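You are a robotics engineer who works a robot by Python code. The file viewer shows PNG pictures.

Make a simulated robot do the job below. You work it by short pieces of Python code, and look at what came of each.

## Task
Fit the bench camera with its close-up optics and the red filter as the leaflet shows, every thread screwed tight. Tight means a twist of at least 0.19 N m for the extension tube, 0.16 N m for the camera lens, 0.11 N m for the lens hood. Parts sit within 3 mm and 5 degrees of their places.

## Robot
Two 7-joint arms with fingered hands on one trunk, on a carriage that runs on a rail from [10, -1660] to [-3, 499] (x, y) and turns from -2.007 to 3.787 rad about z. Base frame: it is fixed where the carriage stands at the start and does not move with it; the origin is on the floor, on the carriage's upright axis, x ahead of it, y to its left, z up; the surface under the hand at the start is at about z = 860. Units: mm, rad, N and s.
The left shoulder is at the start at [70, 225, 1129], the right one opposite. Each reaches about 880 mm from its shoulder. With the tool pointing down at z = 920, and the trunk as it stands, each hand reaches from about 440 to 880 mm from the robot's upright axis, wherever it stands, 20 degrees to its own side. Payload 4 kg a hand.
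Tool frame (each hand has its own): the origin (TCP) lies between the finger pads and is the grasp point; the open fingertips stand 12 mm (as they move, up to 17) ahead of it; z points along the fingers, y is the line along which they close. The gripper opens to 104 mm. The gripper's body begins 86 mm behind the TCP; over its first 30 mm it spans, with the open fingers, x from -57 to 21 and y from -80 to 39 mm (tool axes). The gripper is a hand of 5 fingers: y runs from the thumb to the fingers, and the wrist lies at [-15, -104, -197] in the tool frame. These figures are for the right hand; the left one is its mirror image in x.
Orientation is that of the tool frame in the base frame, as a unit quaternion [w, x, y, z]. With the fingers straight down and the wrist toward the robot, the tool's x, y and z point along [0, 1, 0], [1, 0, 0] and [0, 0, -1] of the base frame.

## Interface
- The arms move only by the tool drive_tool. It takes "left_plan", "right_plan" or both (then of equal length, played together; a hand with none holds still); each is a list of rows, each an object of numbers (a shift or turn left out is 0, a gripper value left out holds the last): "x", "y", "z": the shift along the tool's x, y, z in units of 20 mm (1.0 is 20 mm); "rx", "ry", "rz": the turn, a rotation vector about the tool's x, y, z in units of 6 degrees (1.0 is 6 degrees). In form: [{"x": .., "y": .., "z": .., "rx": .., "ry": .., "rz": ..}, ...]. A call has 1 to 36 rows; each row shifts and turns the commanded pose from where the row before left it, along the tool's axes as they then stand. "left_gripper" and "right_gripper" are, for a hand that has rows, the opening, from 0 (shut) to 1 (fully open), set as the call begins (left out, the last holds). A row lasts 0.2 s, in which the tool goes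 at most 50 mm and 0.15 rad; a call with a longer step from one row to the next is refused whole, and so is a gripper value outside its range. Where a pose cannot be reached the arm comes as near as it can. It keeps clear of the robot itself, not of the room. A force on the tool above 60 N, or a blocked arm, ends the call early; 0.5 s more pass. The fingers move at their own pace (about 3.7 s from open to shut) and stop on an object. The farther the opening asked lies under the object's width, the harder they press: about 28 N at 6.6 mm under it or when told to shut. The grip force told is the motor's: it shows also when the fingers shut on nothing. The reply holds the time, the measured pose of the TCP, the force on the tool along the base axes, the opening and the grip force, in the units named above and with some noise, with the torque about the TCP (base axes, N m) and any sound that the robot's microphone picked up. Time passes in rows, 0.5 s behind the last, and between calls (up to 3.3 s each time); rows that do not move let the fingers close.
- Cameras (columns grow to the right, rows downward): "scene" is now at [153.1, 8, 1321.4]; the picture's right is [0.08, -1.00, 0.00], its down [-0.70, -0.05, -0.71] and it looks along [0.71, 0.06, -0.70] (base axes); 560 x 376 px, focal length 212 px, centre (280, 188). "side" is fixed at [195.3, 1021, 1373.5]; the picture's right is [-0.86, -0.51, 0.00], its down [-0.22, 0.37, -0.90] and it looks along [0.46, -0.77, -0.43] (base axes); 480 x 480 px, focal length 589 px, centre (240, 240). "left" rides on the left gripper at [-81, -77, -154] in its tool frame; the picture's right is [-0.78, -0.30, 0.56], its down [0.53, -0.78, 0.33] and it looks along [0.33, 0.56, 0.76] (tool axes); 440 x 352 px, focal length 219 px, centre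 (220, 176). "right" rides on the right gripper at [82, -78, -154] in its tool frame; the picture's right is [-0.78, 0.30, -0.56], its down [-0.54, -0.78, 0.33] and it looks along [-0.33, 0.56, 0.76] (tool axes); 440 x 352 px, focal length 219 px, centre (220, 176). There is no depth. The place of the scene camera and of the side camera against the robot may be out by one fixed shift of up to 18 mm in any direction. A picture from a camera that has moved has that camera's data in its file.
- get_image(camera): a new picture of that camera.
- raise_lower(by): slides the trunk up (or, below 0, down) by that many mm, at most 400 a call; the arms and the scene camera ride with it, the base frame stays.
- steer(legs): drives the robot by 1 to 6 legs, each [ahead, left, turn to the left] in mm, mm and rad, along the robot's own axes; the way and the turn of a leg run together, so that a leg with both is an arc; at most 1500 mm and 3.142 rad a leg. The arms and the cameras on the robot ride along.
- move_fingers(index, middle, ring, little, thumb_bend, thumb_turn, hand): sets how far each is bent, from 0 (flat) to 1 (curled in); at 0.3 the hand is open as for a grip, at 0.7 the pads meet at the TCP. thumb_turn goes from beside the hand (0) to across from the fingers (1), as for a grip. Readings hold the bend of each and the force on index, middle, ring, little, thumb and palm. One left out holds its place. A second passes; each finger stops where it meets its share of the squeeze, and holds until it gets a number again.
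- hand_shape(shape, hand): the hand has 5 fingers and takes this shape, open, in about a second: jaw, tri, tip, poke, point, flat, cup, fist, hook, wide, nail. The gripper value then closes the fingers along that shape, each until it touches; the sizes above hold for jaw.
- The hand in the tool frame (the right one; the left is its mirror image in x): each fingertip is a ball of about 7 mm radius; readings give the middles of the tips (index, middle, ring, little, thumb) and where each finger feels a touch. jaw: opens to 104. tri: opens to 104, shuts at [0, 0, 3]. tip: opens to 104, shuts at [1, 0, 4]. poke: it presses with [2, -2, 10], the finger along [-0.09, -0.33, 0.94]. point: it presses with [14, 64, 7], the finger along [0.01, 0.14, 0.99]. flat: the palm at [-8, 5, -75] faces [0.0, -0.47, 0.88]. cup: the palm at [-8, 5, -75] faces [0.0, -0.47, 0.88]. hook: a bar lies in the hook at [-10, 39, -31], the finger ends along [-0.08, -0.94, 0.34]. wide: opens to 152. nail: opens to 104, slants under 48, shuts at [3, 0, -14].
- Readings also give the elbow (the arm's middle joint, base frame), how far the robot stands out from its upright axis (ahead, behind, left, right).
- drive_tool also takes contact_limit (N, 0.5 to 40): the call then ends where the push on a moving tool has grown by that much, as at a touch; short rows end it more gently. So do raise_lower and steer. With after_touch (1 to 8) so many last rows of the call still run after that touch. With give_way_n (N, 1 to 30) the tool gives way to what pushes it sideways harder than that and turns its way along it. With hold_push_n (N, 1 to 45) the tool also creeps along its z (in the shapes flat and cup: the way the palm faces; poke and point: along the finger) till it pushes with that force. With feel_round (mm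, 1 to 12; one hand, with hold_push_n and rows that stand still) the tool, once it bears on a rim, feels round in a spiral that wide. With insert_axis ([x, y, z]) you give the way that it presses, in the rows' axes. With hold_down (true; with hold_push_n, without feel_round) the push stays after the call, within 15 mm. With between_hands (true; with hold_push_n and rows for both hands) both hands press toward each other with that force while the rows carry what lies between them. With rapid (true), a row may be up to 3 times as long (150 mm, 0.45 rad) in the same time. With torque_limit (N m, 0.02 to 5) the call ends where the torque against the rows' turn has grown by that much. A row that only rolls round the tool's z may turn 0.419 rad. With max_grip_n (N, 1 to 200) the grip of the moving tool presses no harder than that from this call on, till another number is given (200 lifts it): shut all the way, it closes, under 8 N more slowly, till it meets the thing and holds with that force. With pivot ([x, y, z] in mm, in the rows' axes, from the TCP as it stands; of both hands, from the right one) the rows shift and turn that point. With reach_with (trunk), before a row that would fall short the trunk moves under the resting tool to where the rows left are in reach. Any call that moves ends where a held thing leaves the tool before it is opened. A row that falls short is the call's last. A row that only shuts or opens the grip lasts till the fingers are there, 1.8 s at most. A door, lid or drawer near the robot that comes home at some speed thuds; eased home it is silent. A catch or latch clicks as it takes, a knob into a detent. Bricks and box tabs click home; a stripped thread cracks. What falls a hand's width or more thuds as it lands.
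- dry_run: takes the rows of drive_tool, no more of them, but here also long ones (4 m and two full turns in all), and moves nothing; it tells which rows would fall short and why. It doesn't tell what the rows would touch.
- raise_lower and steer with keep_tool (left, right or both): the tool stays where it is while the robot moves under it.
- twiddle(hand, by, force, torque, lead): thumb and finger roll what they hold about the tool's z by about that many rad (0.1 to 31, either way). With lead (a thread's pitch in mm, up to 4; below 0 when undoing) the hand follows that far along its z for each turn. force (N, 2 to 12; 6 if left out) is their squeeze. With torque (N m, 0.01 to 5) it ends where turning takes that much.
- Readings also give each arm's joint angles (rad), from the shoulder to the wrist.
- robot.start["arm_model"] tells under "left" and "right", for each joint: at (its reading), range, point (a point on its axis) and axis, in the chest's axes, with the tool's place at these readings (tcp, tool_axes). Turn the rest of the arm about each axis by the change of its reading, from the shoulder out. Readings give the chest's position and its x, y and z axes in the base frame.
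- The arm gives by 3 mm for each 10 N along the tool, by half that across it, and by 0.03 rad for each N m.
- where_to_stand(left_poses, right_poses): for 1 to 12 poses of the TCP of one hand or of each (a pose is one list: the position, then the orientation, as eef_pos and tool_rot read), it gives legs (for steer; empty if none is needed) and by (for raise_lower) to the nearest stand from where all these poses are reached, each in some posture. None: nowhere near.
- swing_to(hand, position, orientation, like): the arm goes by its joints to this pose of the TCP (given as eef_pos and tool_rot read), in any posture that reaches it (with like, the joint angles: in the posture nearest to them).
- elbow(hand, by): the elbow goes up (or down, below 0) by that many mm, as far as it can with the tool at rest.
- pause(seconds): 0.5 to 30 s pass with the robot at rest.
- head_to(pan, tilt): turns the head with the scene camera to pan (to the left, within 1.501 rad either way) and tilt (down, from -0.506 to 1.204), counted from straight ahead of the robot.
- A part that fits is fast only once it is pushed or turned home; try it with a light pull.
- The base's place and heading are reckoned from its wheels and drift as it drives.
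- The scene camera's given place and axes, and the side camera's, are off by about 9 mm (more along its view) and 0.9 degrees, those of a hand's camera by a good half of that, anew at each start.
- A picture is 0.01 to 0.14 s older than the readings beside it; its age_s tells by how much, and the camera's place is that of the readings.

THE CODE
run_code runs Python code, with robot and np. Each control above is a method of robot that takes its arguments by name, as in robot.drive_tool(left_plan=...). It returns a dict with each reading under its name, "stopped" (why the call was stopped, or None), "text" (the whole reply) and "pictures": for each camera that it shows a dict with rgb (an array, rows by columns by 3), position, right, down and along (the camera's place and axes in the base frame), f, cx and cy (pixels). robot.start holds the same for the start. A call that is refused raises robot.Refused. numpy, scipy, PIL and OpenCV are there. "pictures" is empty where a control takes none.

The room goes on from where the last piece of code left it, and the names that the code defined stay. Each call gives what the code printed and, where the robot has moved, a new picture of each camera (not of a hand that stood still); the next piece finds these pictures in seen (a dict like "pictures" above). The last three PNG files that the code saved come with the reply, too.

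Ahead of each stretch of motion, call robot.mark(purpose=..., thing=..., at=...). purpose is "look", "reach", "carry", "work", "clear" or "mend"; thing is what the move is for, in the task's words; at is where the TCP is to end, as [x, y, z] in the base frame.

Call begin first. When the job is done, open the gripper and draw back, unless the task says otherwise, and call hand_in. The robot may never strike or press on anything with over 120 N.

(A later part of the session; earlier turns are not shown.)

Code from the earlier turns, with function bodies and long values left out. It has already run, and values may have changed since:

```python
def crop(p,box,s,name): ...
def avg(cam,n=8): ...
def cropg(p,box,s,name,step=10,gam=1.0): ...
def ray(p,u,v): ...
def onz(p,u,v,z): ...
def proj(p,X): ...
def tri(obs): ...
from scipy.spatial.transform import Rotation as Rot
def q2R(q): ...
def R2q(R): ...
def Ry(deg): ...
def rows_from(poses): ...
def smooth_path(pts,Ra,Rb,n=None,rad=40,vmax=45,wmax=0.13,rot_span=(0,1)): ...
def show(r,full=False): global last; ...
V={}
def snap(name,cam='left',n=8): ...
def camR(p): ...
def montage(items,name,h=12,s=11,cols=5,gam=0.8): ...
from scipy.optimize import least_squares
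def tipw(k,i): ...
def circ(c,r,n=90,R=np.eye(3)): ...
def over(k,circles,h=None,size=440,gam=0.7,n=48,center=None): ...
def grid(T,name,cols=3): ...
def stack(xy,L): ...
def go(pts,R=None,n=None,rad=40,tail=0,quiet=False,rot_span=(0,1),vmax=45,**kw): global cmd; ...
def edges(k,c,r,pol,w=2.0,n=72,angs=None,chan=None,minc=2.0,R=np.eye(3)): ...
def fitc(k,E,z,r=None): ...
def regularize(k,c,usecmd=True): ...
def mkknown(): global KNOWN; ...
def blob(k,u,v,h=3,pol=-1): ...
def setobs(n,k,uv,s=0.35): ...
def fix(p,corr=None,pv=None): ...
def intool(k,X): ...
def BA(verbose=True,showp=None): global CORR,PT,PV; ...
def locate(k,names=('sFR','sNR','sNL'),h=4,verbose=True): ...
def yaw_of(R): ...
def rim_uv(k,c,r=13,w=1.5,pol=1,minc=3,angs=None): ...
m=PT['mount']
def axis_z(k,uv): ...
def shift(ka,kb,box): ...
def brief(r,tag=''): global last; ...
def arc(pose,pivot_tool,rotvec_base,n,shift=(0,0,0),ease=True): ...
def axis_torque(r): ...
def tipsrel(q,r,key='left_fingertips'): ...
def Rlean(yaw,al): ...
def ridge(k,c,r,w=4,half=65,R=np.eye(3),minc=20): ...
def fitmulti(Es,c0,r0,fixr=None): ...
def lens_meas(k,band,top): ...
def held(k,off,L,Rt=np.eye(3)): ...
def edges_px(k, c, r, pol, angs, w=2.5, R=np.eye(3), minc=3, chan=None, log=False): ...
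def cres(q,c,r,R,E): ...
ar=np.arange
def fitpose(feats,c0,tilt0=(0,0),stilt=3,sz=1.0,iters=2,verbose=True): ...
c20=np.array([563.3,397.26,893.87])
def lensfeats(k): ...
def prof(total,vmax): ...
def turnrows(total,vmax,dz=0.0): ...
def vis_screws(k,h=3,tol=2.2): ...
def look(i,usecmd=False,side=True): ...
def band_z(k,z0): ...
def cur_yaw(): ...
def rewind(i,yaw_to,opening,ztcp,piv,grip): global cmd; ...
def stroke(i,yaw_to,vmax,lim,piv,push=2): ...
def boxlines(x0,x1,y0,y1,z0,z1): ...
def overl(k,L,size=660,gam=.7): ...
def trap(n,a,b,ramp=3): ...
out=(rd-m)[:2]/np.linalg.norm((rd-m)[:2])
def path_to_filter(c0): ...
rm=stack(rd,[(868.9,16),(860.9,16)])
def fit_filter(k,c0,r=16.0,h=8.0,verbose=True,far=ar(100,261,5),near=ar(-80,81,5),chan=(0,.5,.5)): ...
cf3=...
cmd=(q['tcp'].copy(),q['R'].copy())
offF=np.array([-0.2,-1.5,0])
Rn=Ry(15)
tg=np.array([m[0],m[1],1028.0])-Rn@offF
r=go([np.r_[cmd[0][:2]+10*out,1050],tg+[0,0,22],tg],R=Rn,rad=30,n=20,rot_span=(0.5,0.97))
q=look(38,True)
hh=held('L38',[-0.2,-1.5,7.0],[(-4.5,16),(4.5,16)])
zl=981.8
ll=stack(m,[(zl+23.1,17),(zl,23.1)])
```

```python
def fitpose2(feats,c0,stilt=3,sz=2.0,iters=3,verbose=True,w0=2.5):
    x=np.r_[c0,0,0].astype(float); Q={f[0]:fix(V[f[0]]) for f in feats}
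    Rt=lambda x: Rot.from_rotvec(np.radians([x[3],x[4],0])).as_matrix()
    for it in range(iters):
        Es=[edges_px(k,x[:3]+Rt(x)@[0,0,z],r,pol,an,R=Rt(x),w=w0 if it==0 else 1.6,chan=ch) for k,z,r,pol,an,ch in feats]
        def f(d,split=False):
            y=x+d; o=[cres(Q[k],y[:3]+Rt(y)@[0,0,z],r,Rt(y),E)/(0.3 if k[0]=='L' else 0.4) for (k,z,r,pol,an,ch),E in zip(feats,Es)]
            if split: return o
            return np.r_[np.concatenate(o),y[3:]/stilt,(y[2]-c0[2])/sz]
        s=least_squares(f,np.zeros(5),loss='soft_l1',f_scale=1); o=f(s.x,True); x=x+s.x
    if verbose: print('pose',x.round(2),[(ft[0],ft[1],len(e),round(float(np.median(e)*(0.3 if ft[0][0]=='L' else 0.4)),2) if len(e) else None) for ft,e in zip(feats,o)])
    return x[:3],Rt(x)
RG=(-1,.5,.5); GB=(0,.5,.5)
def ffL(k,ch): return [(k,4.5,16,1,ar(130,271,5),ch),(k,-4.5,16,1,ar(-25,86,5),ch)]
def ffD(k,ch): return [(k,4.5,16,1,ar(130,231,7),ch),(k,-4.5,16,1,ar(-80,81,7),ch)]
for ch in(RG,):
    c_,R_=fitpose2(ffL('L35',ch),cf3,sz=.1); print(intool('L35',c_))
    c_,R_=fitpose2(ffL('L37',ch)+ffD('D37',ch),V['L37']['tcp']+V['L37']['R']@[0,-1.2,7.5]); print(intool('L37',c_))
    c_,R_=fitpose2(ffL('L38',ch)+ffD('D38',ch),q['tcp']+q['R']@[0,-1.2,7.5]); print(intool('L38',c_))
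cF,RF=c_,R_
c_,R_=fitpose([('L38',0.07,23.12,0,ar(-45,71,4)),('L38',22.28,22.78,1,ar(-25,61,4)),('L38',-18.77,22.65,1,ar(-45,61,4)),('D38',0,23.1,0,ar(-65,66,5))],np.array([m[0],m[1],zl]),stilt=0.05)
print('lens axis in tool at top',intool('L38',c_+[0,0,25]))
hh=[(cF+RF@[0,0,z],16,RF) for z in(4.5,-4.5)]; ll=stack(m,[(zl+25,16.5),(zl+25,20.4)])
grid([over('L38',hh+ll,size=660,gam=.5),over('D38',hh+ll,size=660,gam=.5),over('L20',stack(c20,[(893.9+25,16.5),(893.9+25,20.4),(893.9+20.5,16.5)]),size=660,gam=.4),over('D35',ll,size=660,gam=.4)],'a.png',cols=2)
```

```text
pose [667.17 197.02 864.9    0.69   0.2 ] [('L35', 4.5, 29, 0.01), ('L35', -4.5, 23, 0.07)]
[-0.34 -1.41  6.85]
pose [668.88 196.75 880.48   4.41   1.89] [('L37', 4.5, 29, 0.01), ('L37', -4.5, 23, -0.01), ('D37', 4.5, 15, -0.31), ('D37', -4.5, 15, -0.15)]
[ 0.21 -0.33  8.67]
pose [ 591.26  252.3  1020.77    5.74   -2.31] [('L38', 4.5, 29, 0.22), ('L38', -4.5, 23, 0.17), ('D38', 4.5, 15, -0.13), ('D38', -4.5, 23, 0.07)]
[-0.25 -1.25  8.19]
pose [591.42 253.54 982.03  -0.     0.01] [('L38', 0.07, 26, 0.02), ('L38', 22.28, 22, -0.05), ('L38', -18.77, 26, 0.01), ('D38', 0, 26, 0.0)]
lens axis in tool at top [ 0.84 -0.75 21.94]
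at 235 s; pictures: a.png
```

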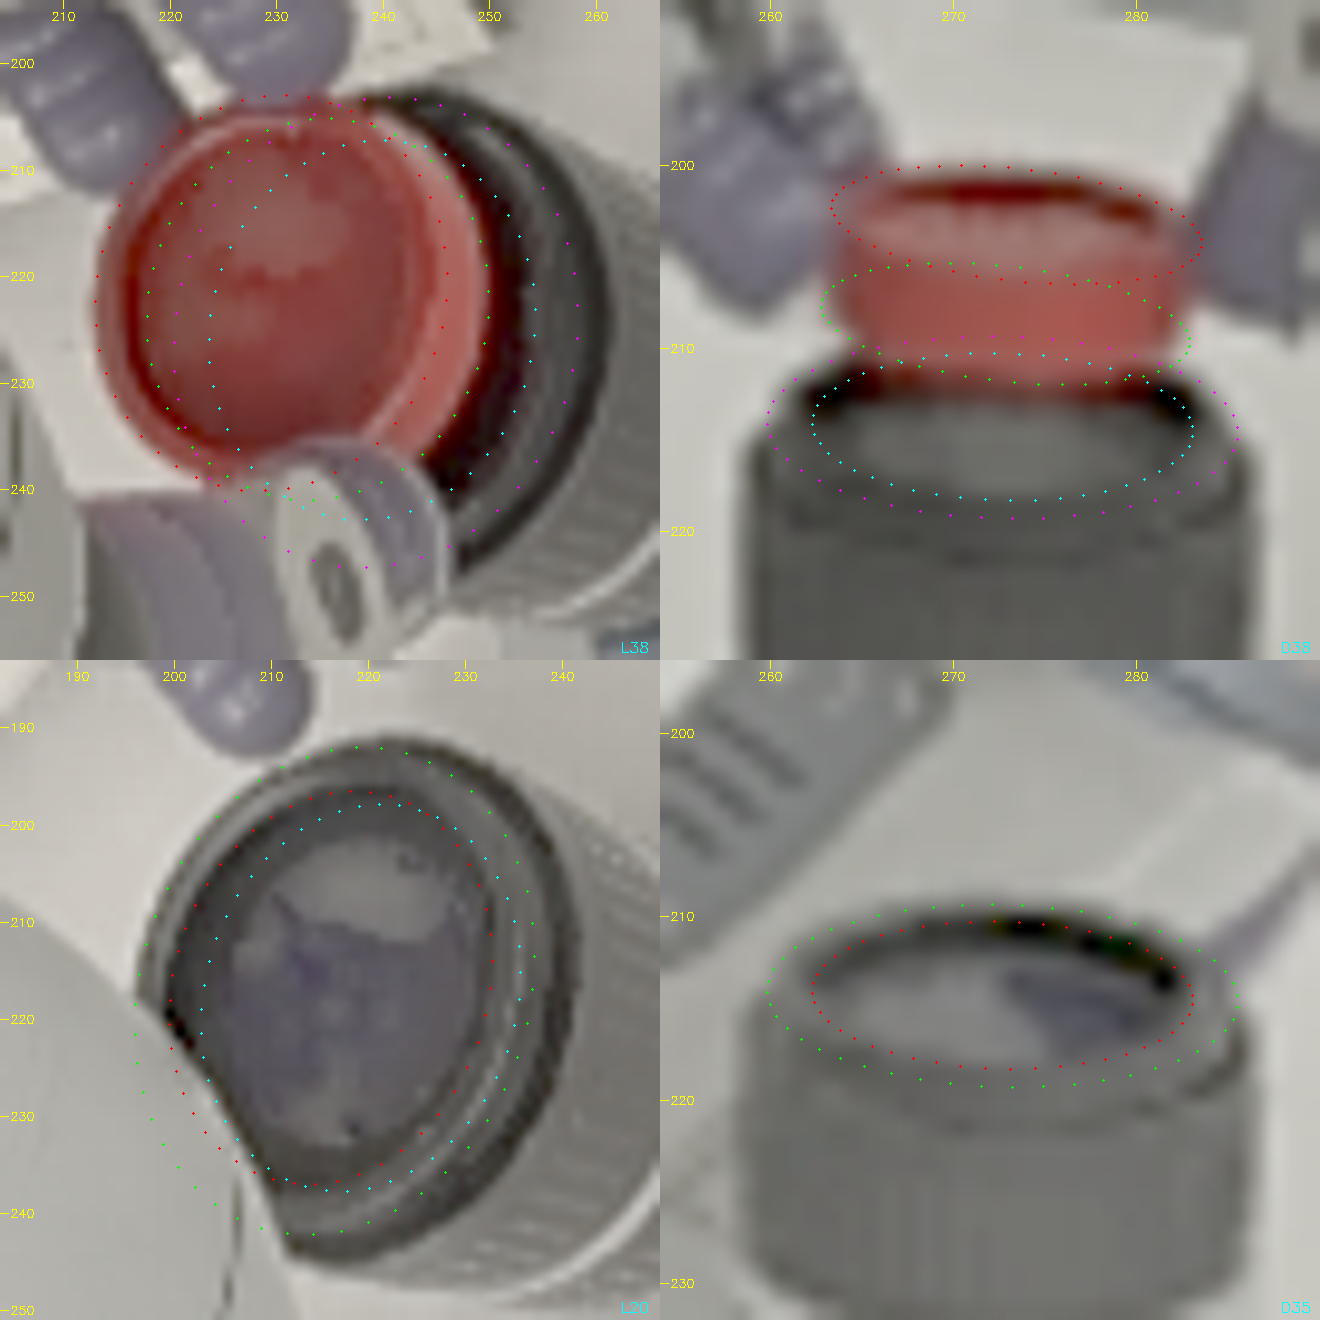

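```python
ax=np.array([591.35,253.2]); ztop=1006.9
q=fix(V['L38']); cmd=(q['tcp'].copy(),q['R'].copy())
pv=intool('L38',cF+RF@[0,0,-4.5])
P1=arc(cmd,pv,np.radians([-4.3,1.6,0]),4,shift=np.r_[ax,ztop+2.5]-(cF+RF@[0,0,-4.5]))
r=robot.drive_tool(left_plan=rows_from(P1)); cmd=P1[-1]; brief(r)
q=look(39,True)
c_,R_=fitpose2(ffL('L39',RG)+ffD('D39',RG),q['tcp']+q['R']@intool('L38',cF)); print(intool('L39',c_),'bottom',c_+R_@[0,0,-4.5]); cF,RF=c_,R_
c_,R_=fitpose([('L39',0.07,23.12,0,ar(-45,71,4)),('L39',22.28,22.78,1,ar(-25,61,4)),('L39',-18.77,22.65,1,ar(-45,61,4)),('D39',0,23.1,0,ar(-65,66,5))],np.array([m[0],m[1],zl]),stilt=0.05)
hh=[(cF+RF@[0,0,z],16,RF) for z in(4.5,-4.5)]
grid([over('L39',hh+ll,size=660,gam=.5),over('D39',hh+ll,size=660,gam=.5)],'a.png',cols=2)
```

```text
t 236.0 pos [593.8, 254.4, 1021.2] yaw 15.0 F [0.5, 0.3, 0.0] T [-0.01, 0.02, 0.04] open 23.2 ff [2.8, 1.9, 0.1, 0.1, 4.7, 0.1] tips [-10.5, 17.6, 4.0] [0.2, -23.1, 4.0] []
L39 T [ 592.93  254.01 1021.7 ] cam/read/cmd [[-0.6, -0.6, 0.2], [0.9, 0.4, -0.5], [-0.2, 0.2, 0.3]] [[0.05, 0.18, -0.03], [0.09, 0.04, 0.02]]
('sNR', 'sNL', 'sFR')
locate L39 [ 0.37  0.46  0.5   0.01 -0.01  0.01] [ 0.   -0.03 -0.06  0.05  0.01 -0.04] tcp [ 593.3   254.47 1022.2 ] mount in tool [ 4.59  2.12 91.22]
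pose [ 591.97  253.05 1013.19    1.91   -1.4 ] [('L39', 4.5, 29, 0.32), ('L39', -4.5, 23, 0.24), ('D39', 4.5, 15, -0.02), ('D39', -4.5, 23, 0.08)]
[-0.48 -1.21  9.13] bottom [ 592.08  253.2  1008.69]
pose [591.7  253.64 982.06  -0.02   0.02] [('L39', 0.07, 25, 0.01), ('L39', 22.28, 22, -0.07), ('L39', -18.77, 26, 0.1), ('D39', 0, 26, 0.06)]
at 236 s; pictures: scene, left, side, a.png
```

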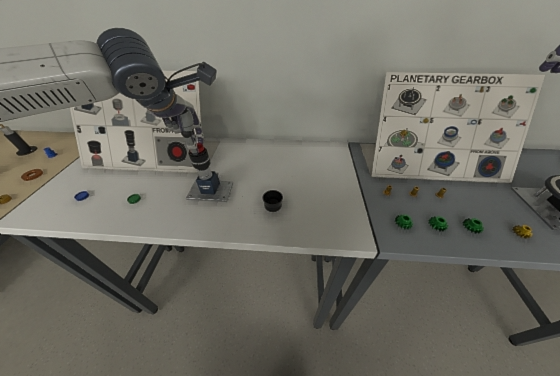

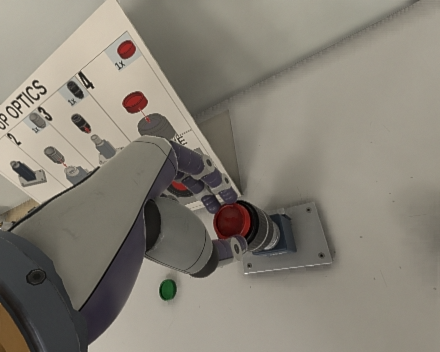

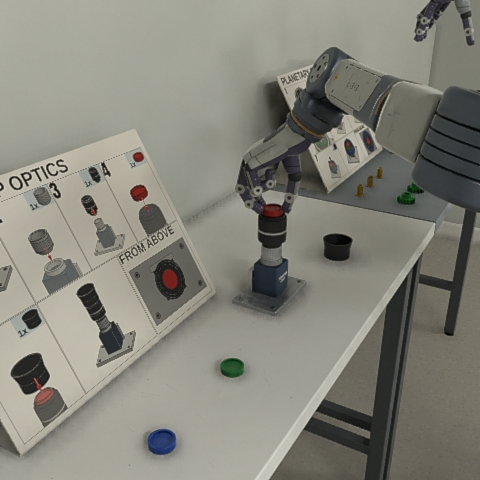

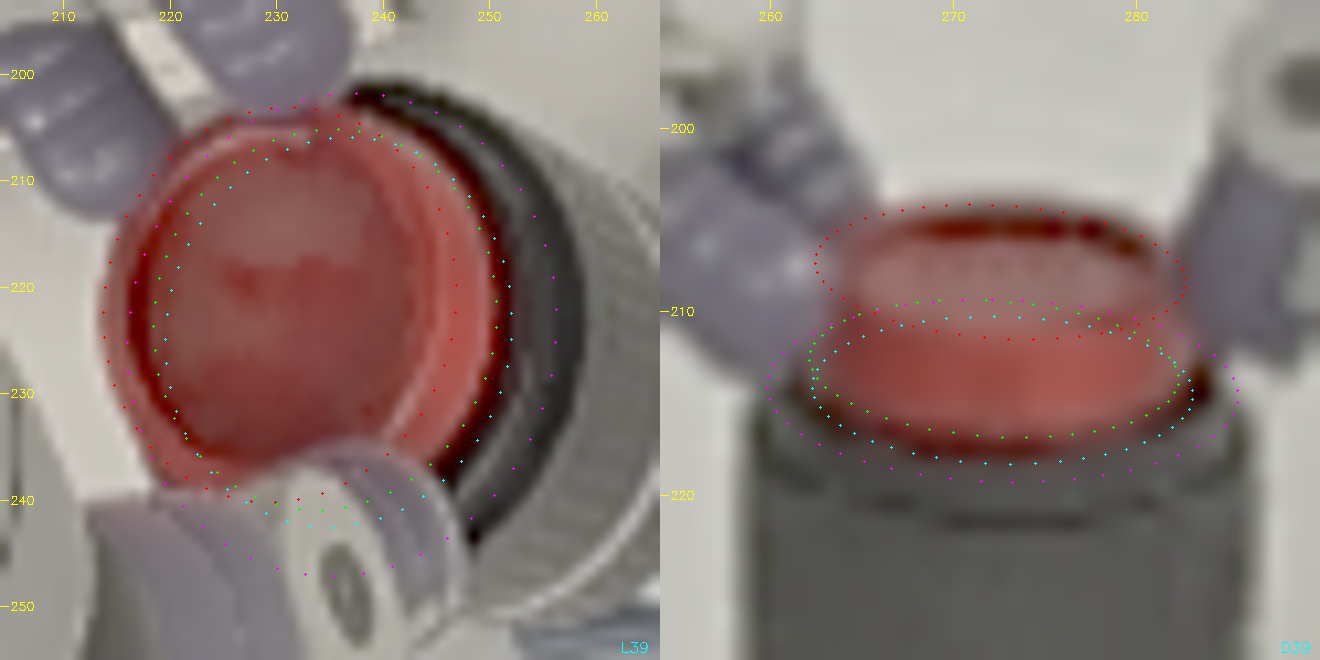

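```python
q=fix(V['L39']); cmd=(q['tcp'].copy(),q['R'].copy())
P1=[cmd]+[(cmd[0]+[-0.5,0.25,-z],cmd[1]) for z in(1.2,2.6,3.8,4.8,5.5)]
r=robot.drive_tool(left_plan=rows_from(P1),contact_limit=2.5); cmd=P1[-1]; brief(r); print(r.get('left_touch'))
q=look(40)
grid([over('L40',ll,size=660,gam=.5,h=32),over('D40',ll,size=660,gam=.5,h=20)],'a.png',cols=2)
c_,R_=fitpose2(ffL('L40',RG)[:1]+ffD('D40',RG)[:1],q['tcp']+q['R']@intool('L39',cF))
```

```text
t 237.3 pos [594.2, 252.9, 1021.0] yaw 15.1 F [-0.1, 0.3, 0.4] T [0.01, -0.01, -0.04] open 24.9 ff [3.2, 2.6, 0.0, 0.0, 4.9, 0.0] tips [-10.5, 17.6, 4.0] [0.1, -22.7, 3.2] ["stopped in row 4 (left hand): the force on the tool changed by as much as was asked; the commanded pose now lies on the row's line, as far along as the tool got"]
[[-7.0, 14.0, 4.7], [6.6, 14.7, 4.3], None, None, [0.7, -18.3, 4.3]]
L40 T [ 593.8   253.23 1021.08] cam/read/cmd [[-0.4, 0.3, 0.1], [0.4, -0.3, -0.1]] [[0.02, 0.09, -0.05], [0.11, 0.07, 0.17]]
('sNR', 'sNL', 'sFR')
locate L40 [-0.5   0.75 -0.43  0.01  0.01 -0.  ] [-0.11 -0.03  0.07  0.03  0.03  0.06] tcp [ 593.29  253.98 1020.65] mount in tool [ 4.83  2.28 89.65]
pose [ 592.04  253.88 1010.95    1.54   -0.89] [('L40', 4.5, 29, 0.05), ('D40', 4.5, 15, -0.0)]
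at 237 s; pictures: scene, side, a.png
```

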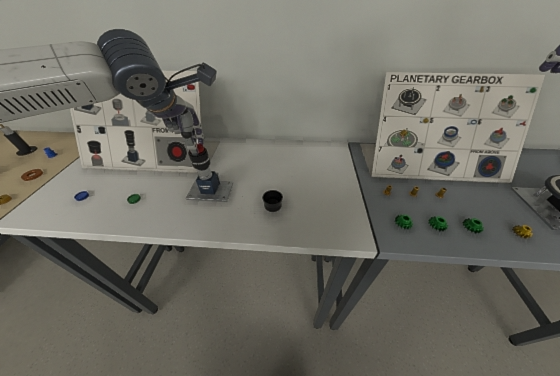

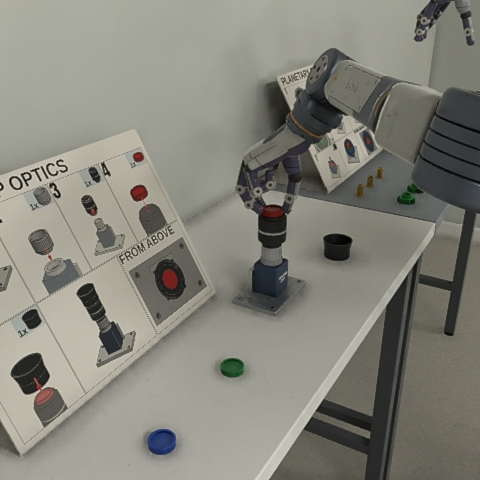

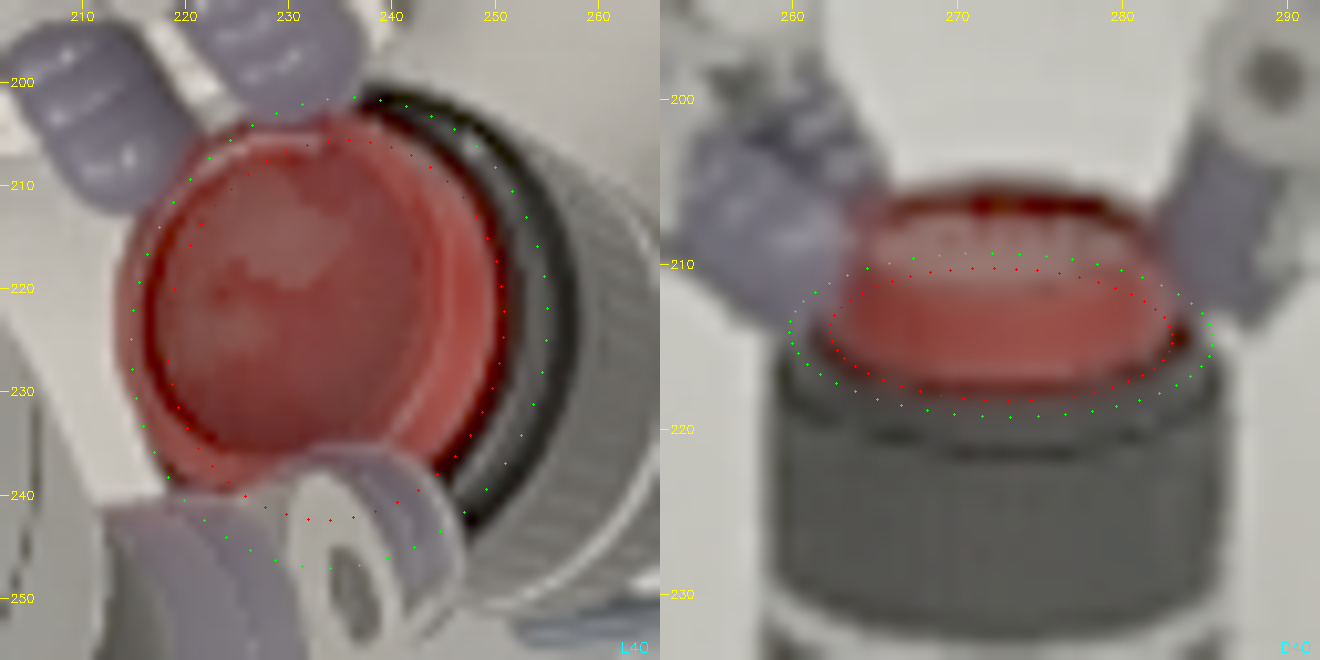

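```python
cF=c_
q=fix(V['L40']); cmd=(q['tcp'].copy(),q['R'].copy())
P1=[cmd]+[(cmd[0]+[-0.6,-0.55,-z],cmd[1]) for z in(0.2,1.1,2.0,2.9,3.7,4.4)]
r=robot.drive_tool(left_plan=rows_from(P1),contact_limit=2.5); cmd=P1[-1]; brief(r); print(r.get('left_touch'))
q=look(41)
grid([over('L41',ll,size=660,gam=.5,h=32),over('D41',ll,size=660,gam=.5,h=20)],'a.png',cols=2)
c_,R_=fitpose2(ffL('L41',RG)[:1]+ffD('D41',RG)[:1],q['tcp']+q['R']@intool('L40',cF))
```

```text
t 238.6 pos [593.7, 252.8, 1020.9] yaw 15.1 F [0.0, 0.0, 1.4] T [0.01, 0.0, 0.01] open 27.0 ff [4.2, 3.0, 0.0, 0.1, 5.0, 0.0] tips [-9.3, 17.8, 3.8] [-0.6, -22.6, 3.2] ["stopped in row 4 (left hand): the force on the tool changed by as much as was asked; the commanded pose now lies on the row's line, as far along as the tool got"]
[[-6.5, 14.3, 4.2], [6.8, 15.2, 4.6], None, None, [-0.4, -18.4, 4.1]]
L41 T [ 592.88  253.45 1020.87] cam/read/cmd [[-0.8, 0.7, -0.0], [0.8, -0.7, 0.0]] [[0.05, -0.03, -0.11], [-0.04, -0.11, 0.12]]
('sNR', 'sNL', 'sFR')
locate L41 [-0.17  0.37 -0.52  0.    0.    0.  ] [-0.05  0.    0.1  -0.03 -0.03  0.05] tcp [ 592.71  253.82 1020.35] mount in tool [ 4.81  2.76 89.32]
pose [ 590.91  252.71 1012.79   -1.04    2.99] [('L41', 4.5, 29, 0.0), ('D41', 4.5, 15, -0.06)]
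at 239 s; pictures: scene, side, a.png
```

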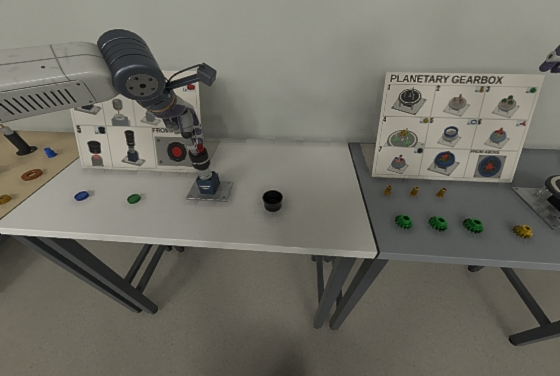

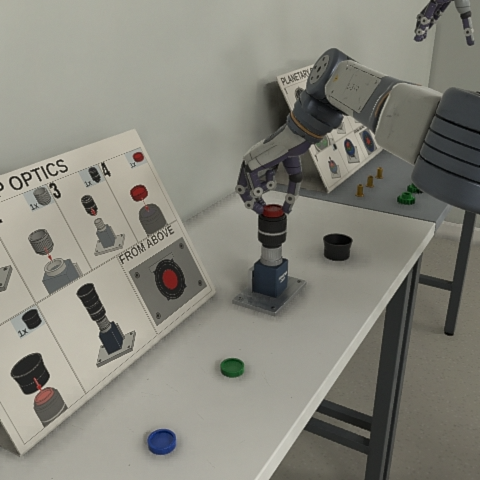

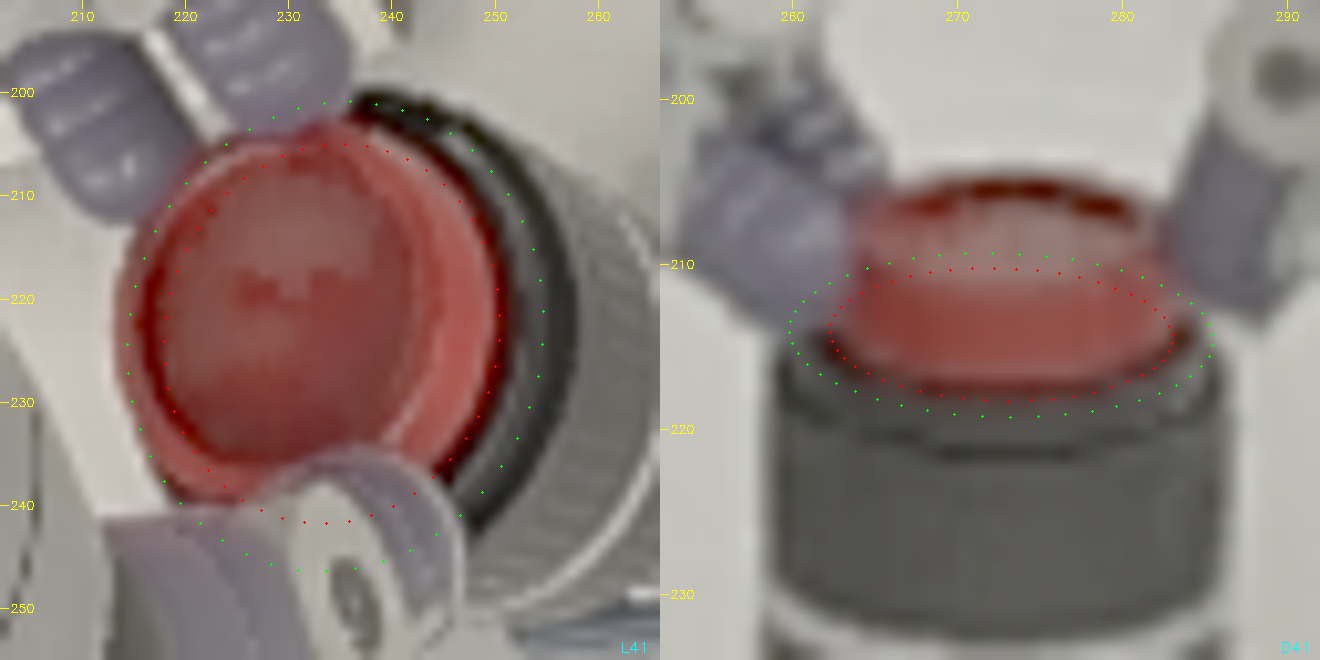

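```python
box=(206,196,260,250)
grid([cropg(V[k],box,8.15,None,gam=.7) for k in('L36','L37','L38','L39','L40','L41')],'a.png')
box=(254,196,292,226)
grid([cropg(V[k],box,17.37,None,gam=.6) for k in('D35','D39','D40','D41')],'b.png',cols=2)
snap('S41','scene')
box=(184,138,212,166)
grid([cropg(V[k],box,23.57,None,gam=.6) for k in('S33','S41')],'c.png',cols=2)
```

```text
at 239 s; pictures: a.png, b.png, c.png
```

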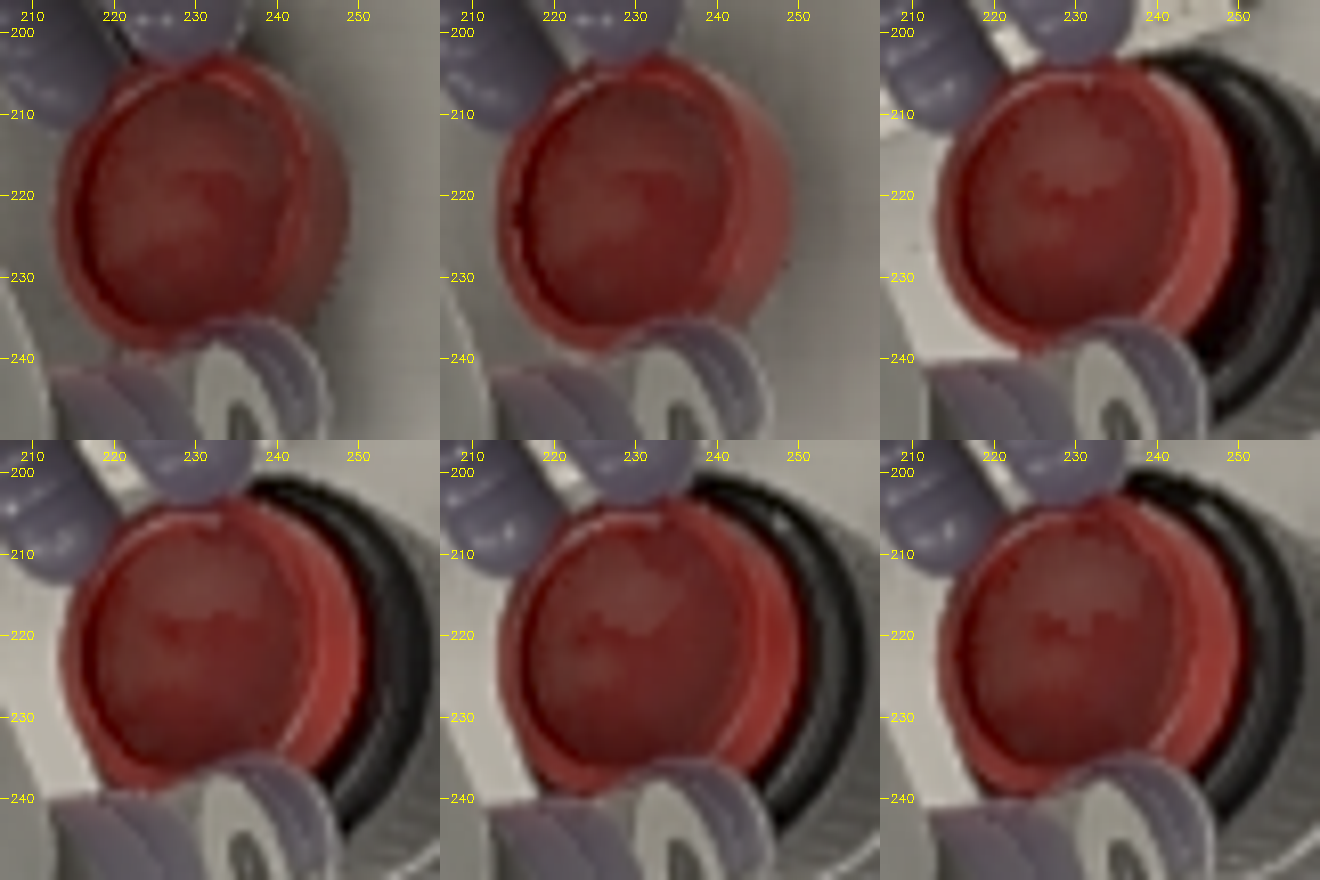

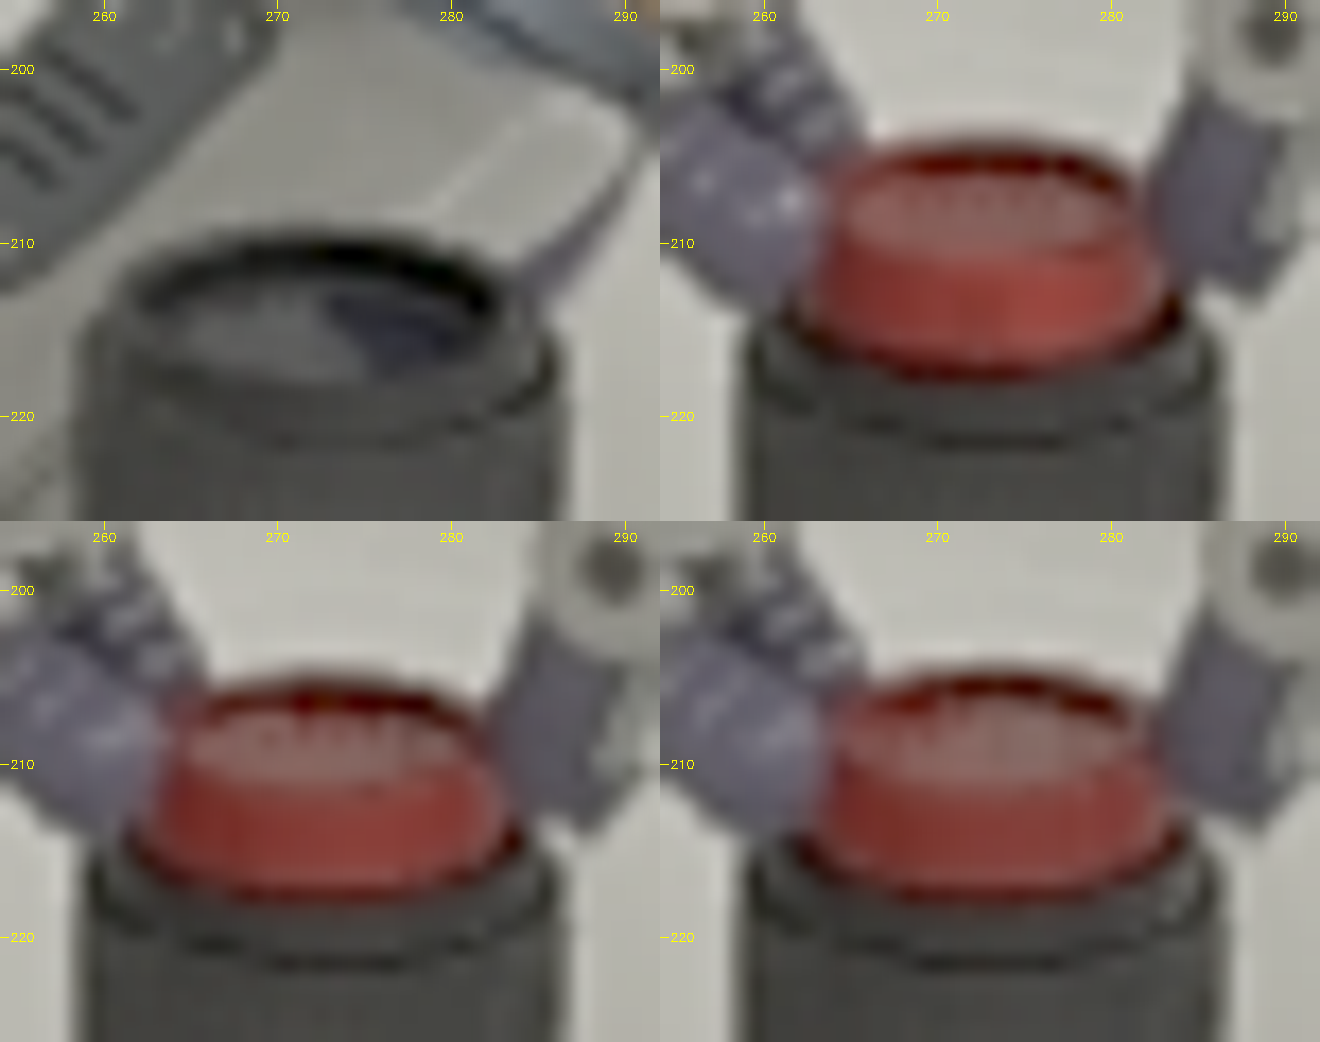

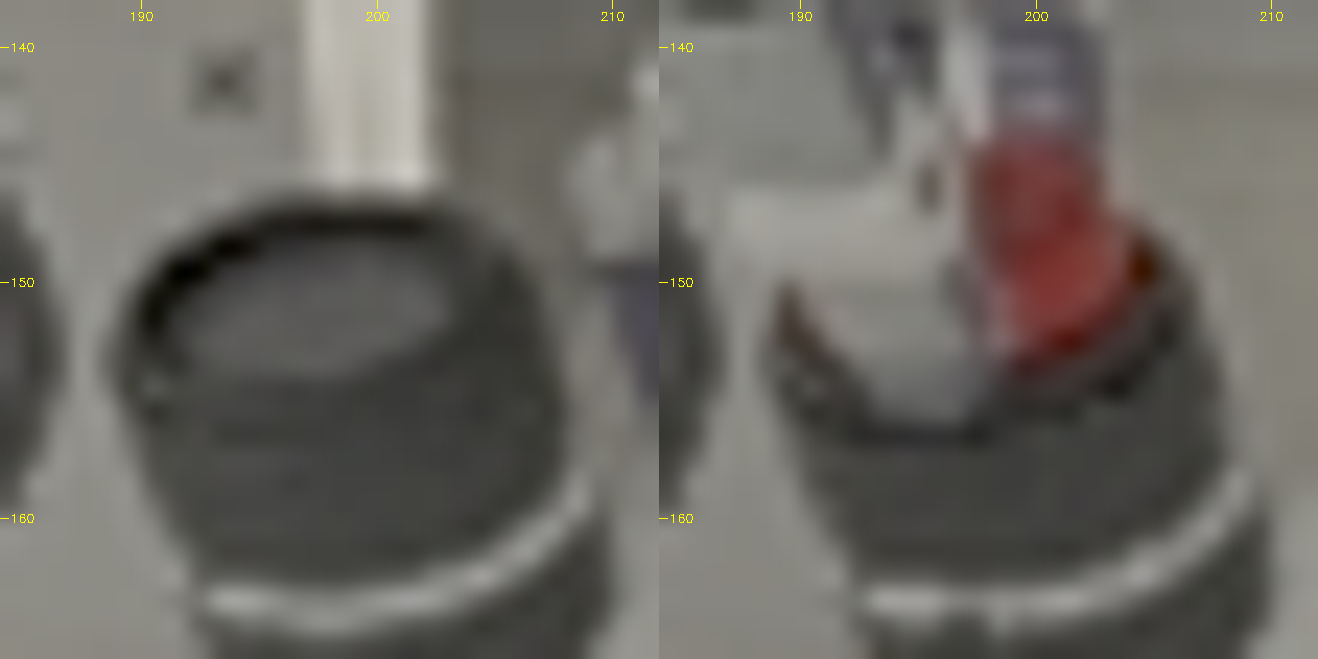

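```python
q=fix(V['L41']); cmd=(q['tcp'].copy(),q['R'].copy())
pv=intool('L41',[591.3,253.0,1007.0])
P1=arc(cmd,pv,np.radians([2.0,-1.2,0]),2,shift=[0.3,0.95,0.3],ease=False)
P1+=[(P1[-1][0]-[0,0,z],P1[-1][1]) for z in(0.9,1.8,2.7,3.5,4.3)]
r=robot.drive_tool(left_plan=rows_from(P1),contact_limit=2.5); cmd=P1[-1]; brief(r); print(r.get('left_touch'))
q=look(42)
grid([over('L42',ll,size=660,gam=.6,h=32),over('D42',ll,size=660,gam=.6,h=19)],'a.png',cols=2)
c_,R_=fitpose2(ffL('L42',RG)[:1]+ffD('D42',RG)[:1],q['tcp']+q['R']@np.array([-0.4,-1.2,8.5]))
```

```text
t 240.5 pos [593.6, 253.4, 1018.9] yaw 15.1 F [0.2, 0.1, 0.5] T [0.01, -0.05, 0.0] open 26.7 ff [3.4, 3.2, 0.1, 0.0, 4.4, 0.0] tips [-8.8, 18.5, 3.8] [0.4, -23.5, 3.1] ["stopped in row 7 (left hand): the force on the tool changed by as much as was asked; the commanded pose now lies on the row's line, as far along as the tool got"]
[[-6.0, 13.7, 4.0], [6.8, 14.4, 4.9], None, None, [0.4, -17.6, 4.2]]
L42 T [ 592.99  253.7  1019.39] cam/read/cmd [[-0.6, 0.3, 0.5], [0.6, -0.3, -0.5]] [[-0.13, 0.09, -0.11], [-0.11, 0.11, 0.03]]
('sNR', 'sNL', 'sFR')
locate L42 [-0.49  0.39  0.31  0.01  0.01  0.02] [-0.02 -0.01 -0.    0.13 -0.01 -0.07] tcp [ 592.49  254.09 1019.71] mount in tool [ 2.09  0.47 88.82]
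pose [ 591.08  253.85 1011.32    0.1     0.39] [('L42', 4.5, 29, 0.07), ('D42', 4.5, 15, 0.07)]
at 241 s; pictures: scene, side, a.png
```

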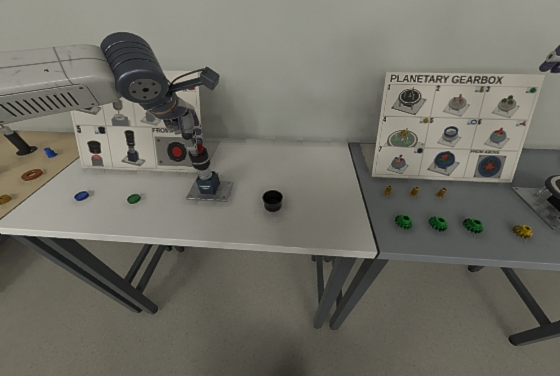

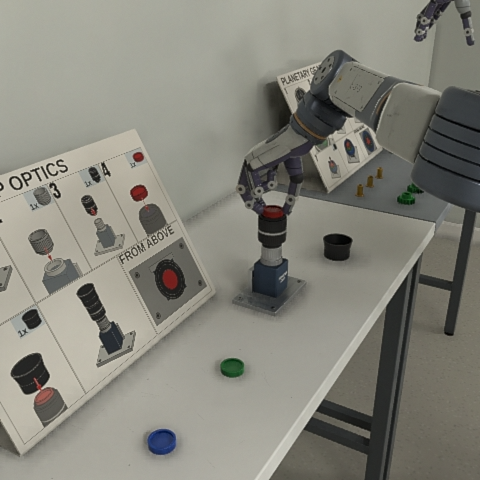

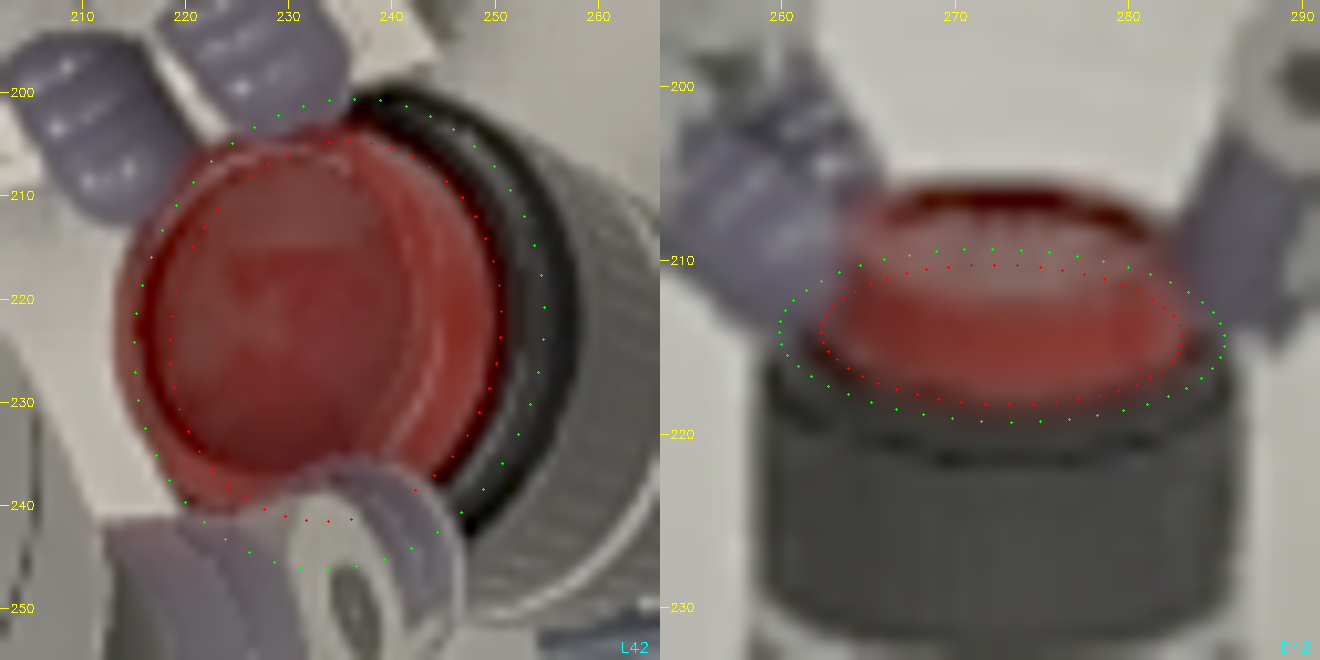

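```python
r=robot.drive_tool(left_plan=[dict(x=0.0)],left_gripper=0.42); brief(r,'open')
q=look(43); snap('S43','scene')
grid([over('L43',ll,size=660,gam=.6,h=32),over('D43',ll,size=660,gam=.6,h=19),over('S43',ll,size=660,gam=.6,h=14)],'a.png',cols=2)
```

```text
open t 242.1 pos [593.7, 253.4, 1018.6] yaw 15.1 F [0.2, 0.2, 0.0] T [-0.01, 0.02, -0.03] open 42.7 ff [0.0, 0.0, 0.1, 0.0, 0.0, 0.0] tips [-10.0, 28.6, 3.9] [-0.6, -29.6, 3.7] []
L43 T [ 593.11  253.72 1019.07] cam/read/cmd [[-0.6, 0.3, 0.5], [0.6, -0.3, -0.5]] [[-0.17, 0.12, -0.11], [-0.11, 0.11, 0.03]]
('sNR', 'sNL', 'sFR')
locate L43 [-0.61  0.39  0.27  0.01  0.01  0.02] [-0.05 -0.03 -0.01  0.14  0.03 -0.05] tcp [ 592.5   254.11 1019.34] mount in tool [ 2.08  0.49 88.46]
at 242 s; pictures: scene, left, side, a.png
```

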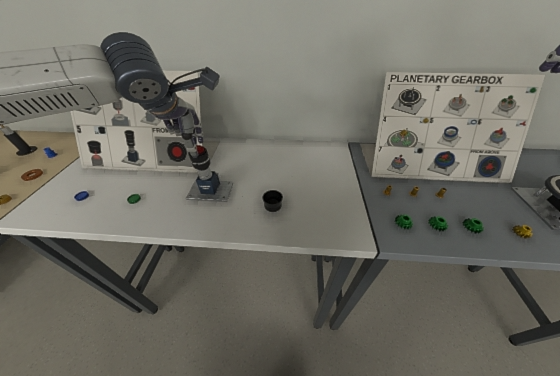

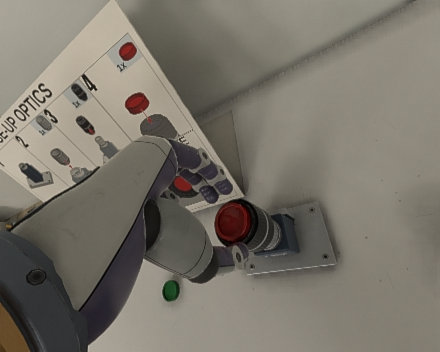

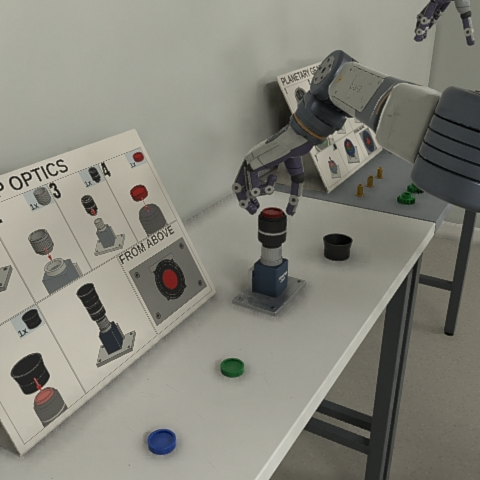

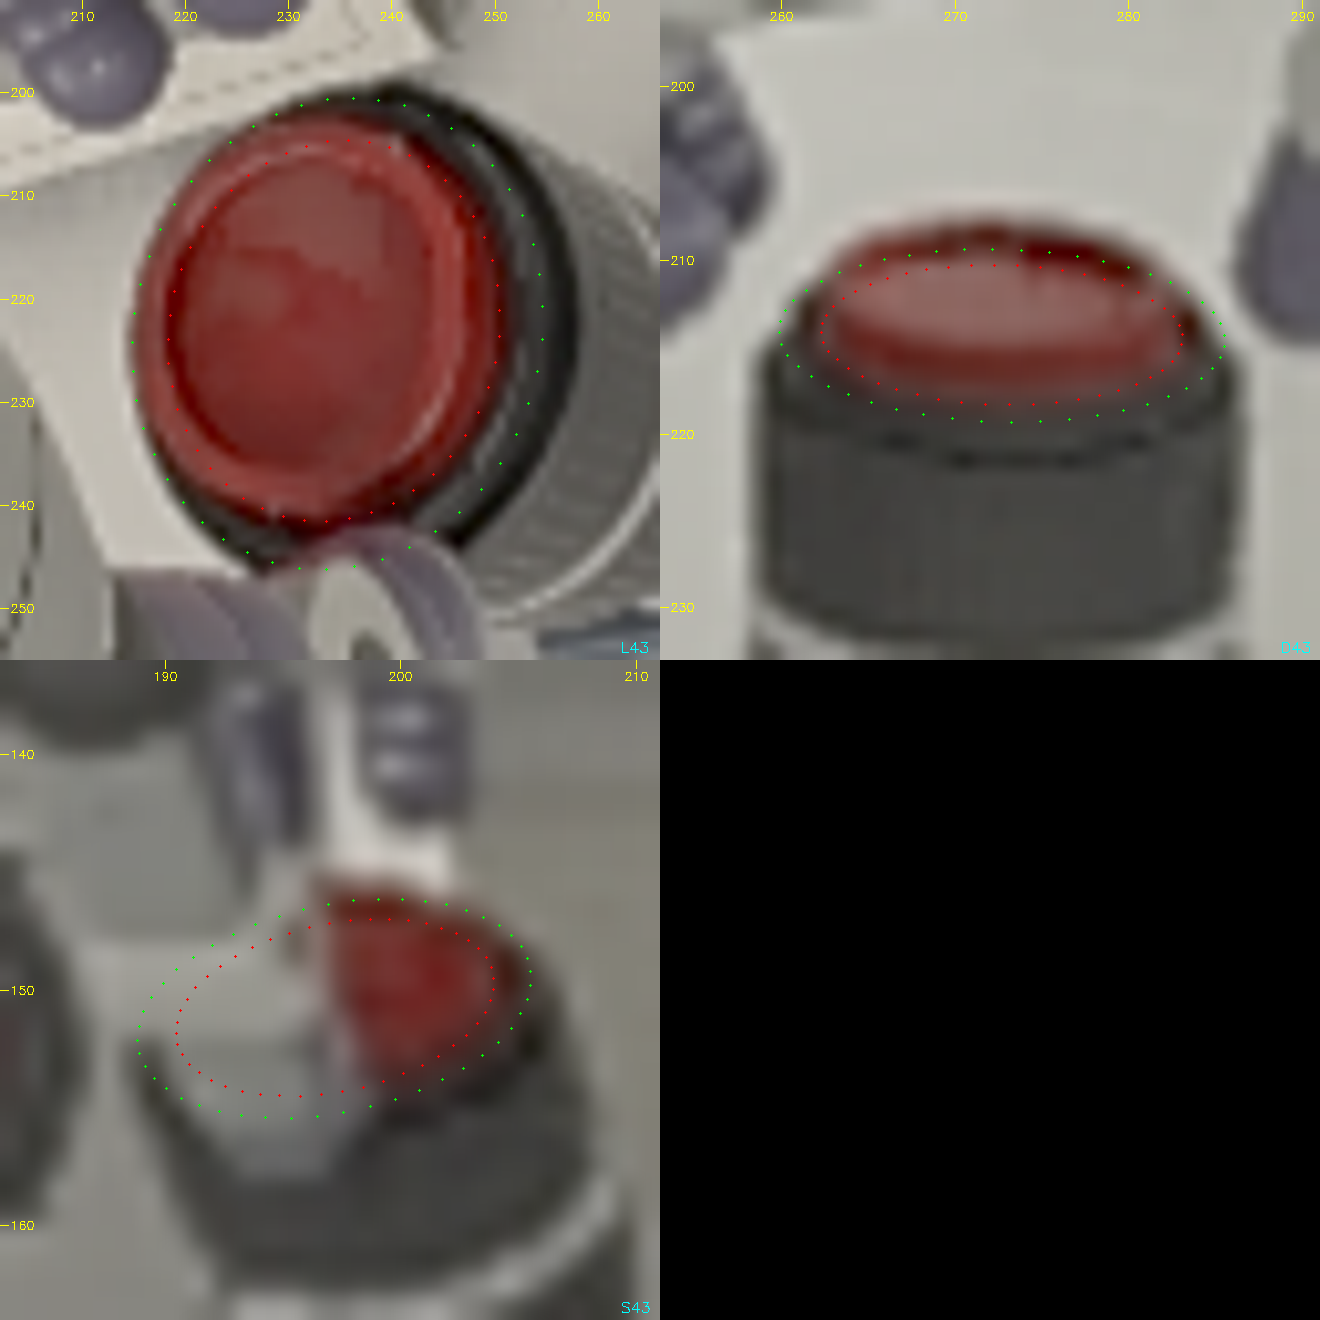

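```python
c_,R_=fitpose2([('L43',0,16,1,ar(100,261,5),RG),('D43',0,16,1,ar(120,241,7),RG),('L43',0,14,1,ar(110,251,5),(1,1,1))],np.array([591.4,253.4,1011.5]),stilt=8); cFilt=c_
h=PT['hood']; cmd=(q['tcp'].copy(),q['R'].copy())
offH=np.array([-0.3,-1.2,0]); Rn=Ry(15); tg=np.array([h[0],h[1],930.0])-Rn@offH
robot.mark(purpose='reach',thing='lens hood',at=[float(tg[0]),float(tg[1]),889.0])
r=go([cmd[0]+[0,0,24],[568,140,1040],tg+[0,0,40],tg],R=Rn,rad=35,n=16,left_gripper=0.73)
snap('L44'); regularize('L44',cmd,True); V['L44']['name']='L44'; snap('D44','side'); snap('S44','scene')
hm=stack(h,[(893.5,27),(876,24.3),(860.5,24.3)])
grid([over('L44',hm,size=660,gam=.5),over('L8',hm,size=660,gam=.5),over('D44',ll,size=660,gam=.6,h=19),over('S44',ll,size=660,gam=.6,h=14)],'a.png',cols=2)
```

```text
pose [ 590.65  250.79 1012.75   15.63   -4.08] [('L43', 0, 33, 0.72), ('D43', 0, 18, -0.14), ('L43', 0, 29, -0.31)]
clock: 245.7
left_eef_pos: [551.7, 59.5, 931.1]
left_tool_rot: [-0.001, 0.606, 0.795, 0.001]
left_contact_force: [-0.1, 0.8, -0.5]
left_torque: [0.04, -0.02, -0.02]
left_opening: 76.8
left_grasp_force: 0.1
left_bend: [0.41, 0.41, 0.95, 0.96, 0.4, 0.99]
left_finger forces: [0.0, 0.0, 0.1, 0.1, 0.0, 0.1]
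left_fingertips: [[-9.1, 44.5, 3.7], [7.5, 44.3, 3.7], [24.9, -7.0, -56.3], [35.8, -8.3, -61.6], [-0.3, -45.7, 3.2]]
left_joint angles: [1.873, 0.417, -1.92, 1.897, 1.115, -1.396, 1.826]
left joints allow a turn about the tool's z of: [4.189, -1.745]
chest position: [-0.3, -0.6, 1126.3]
stopped None cmd [551.1  60.  930. ] err [ 0.6 -0.5  1.1]
L44 T [551.21  59.76 930.32] cam/read/cmd [[-0.4, -0.0, -0.5], [0.5, -0.3, 0.8], [-0.1, 0.3, -0.3]] [[0.12, 0.03, 0.13], [0.16, 0.02, 0.37]]
at 246 s; pictures: scene, left, side, a.png
```

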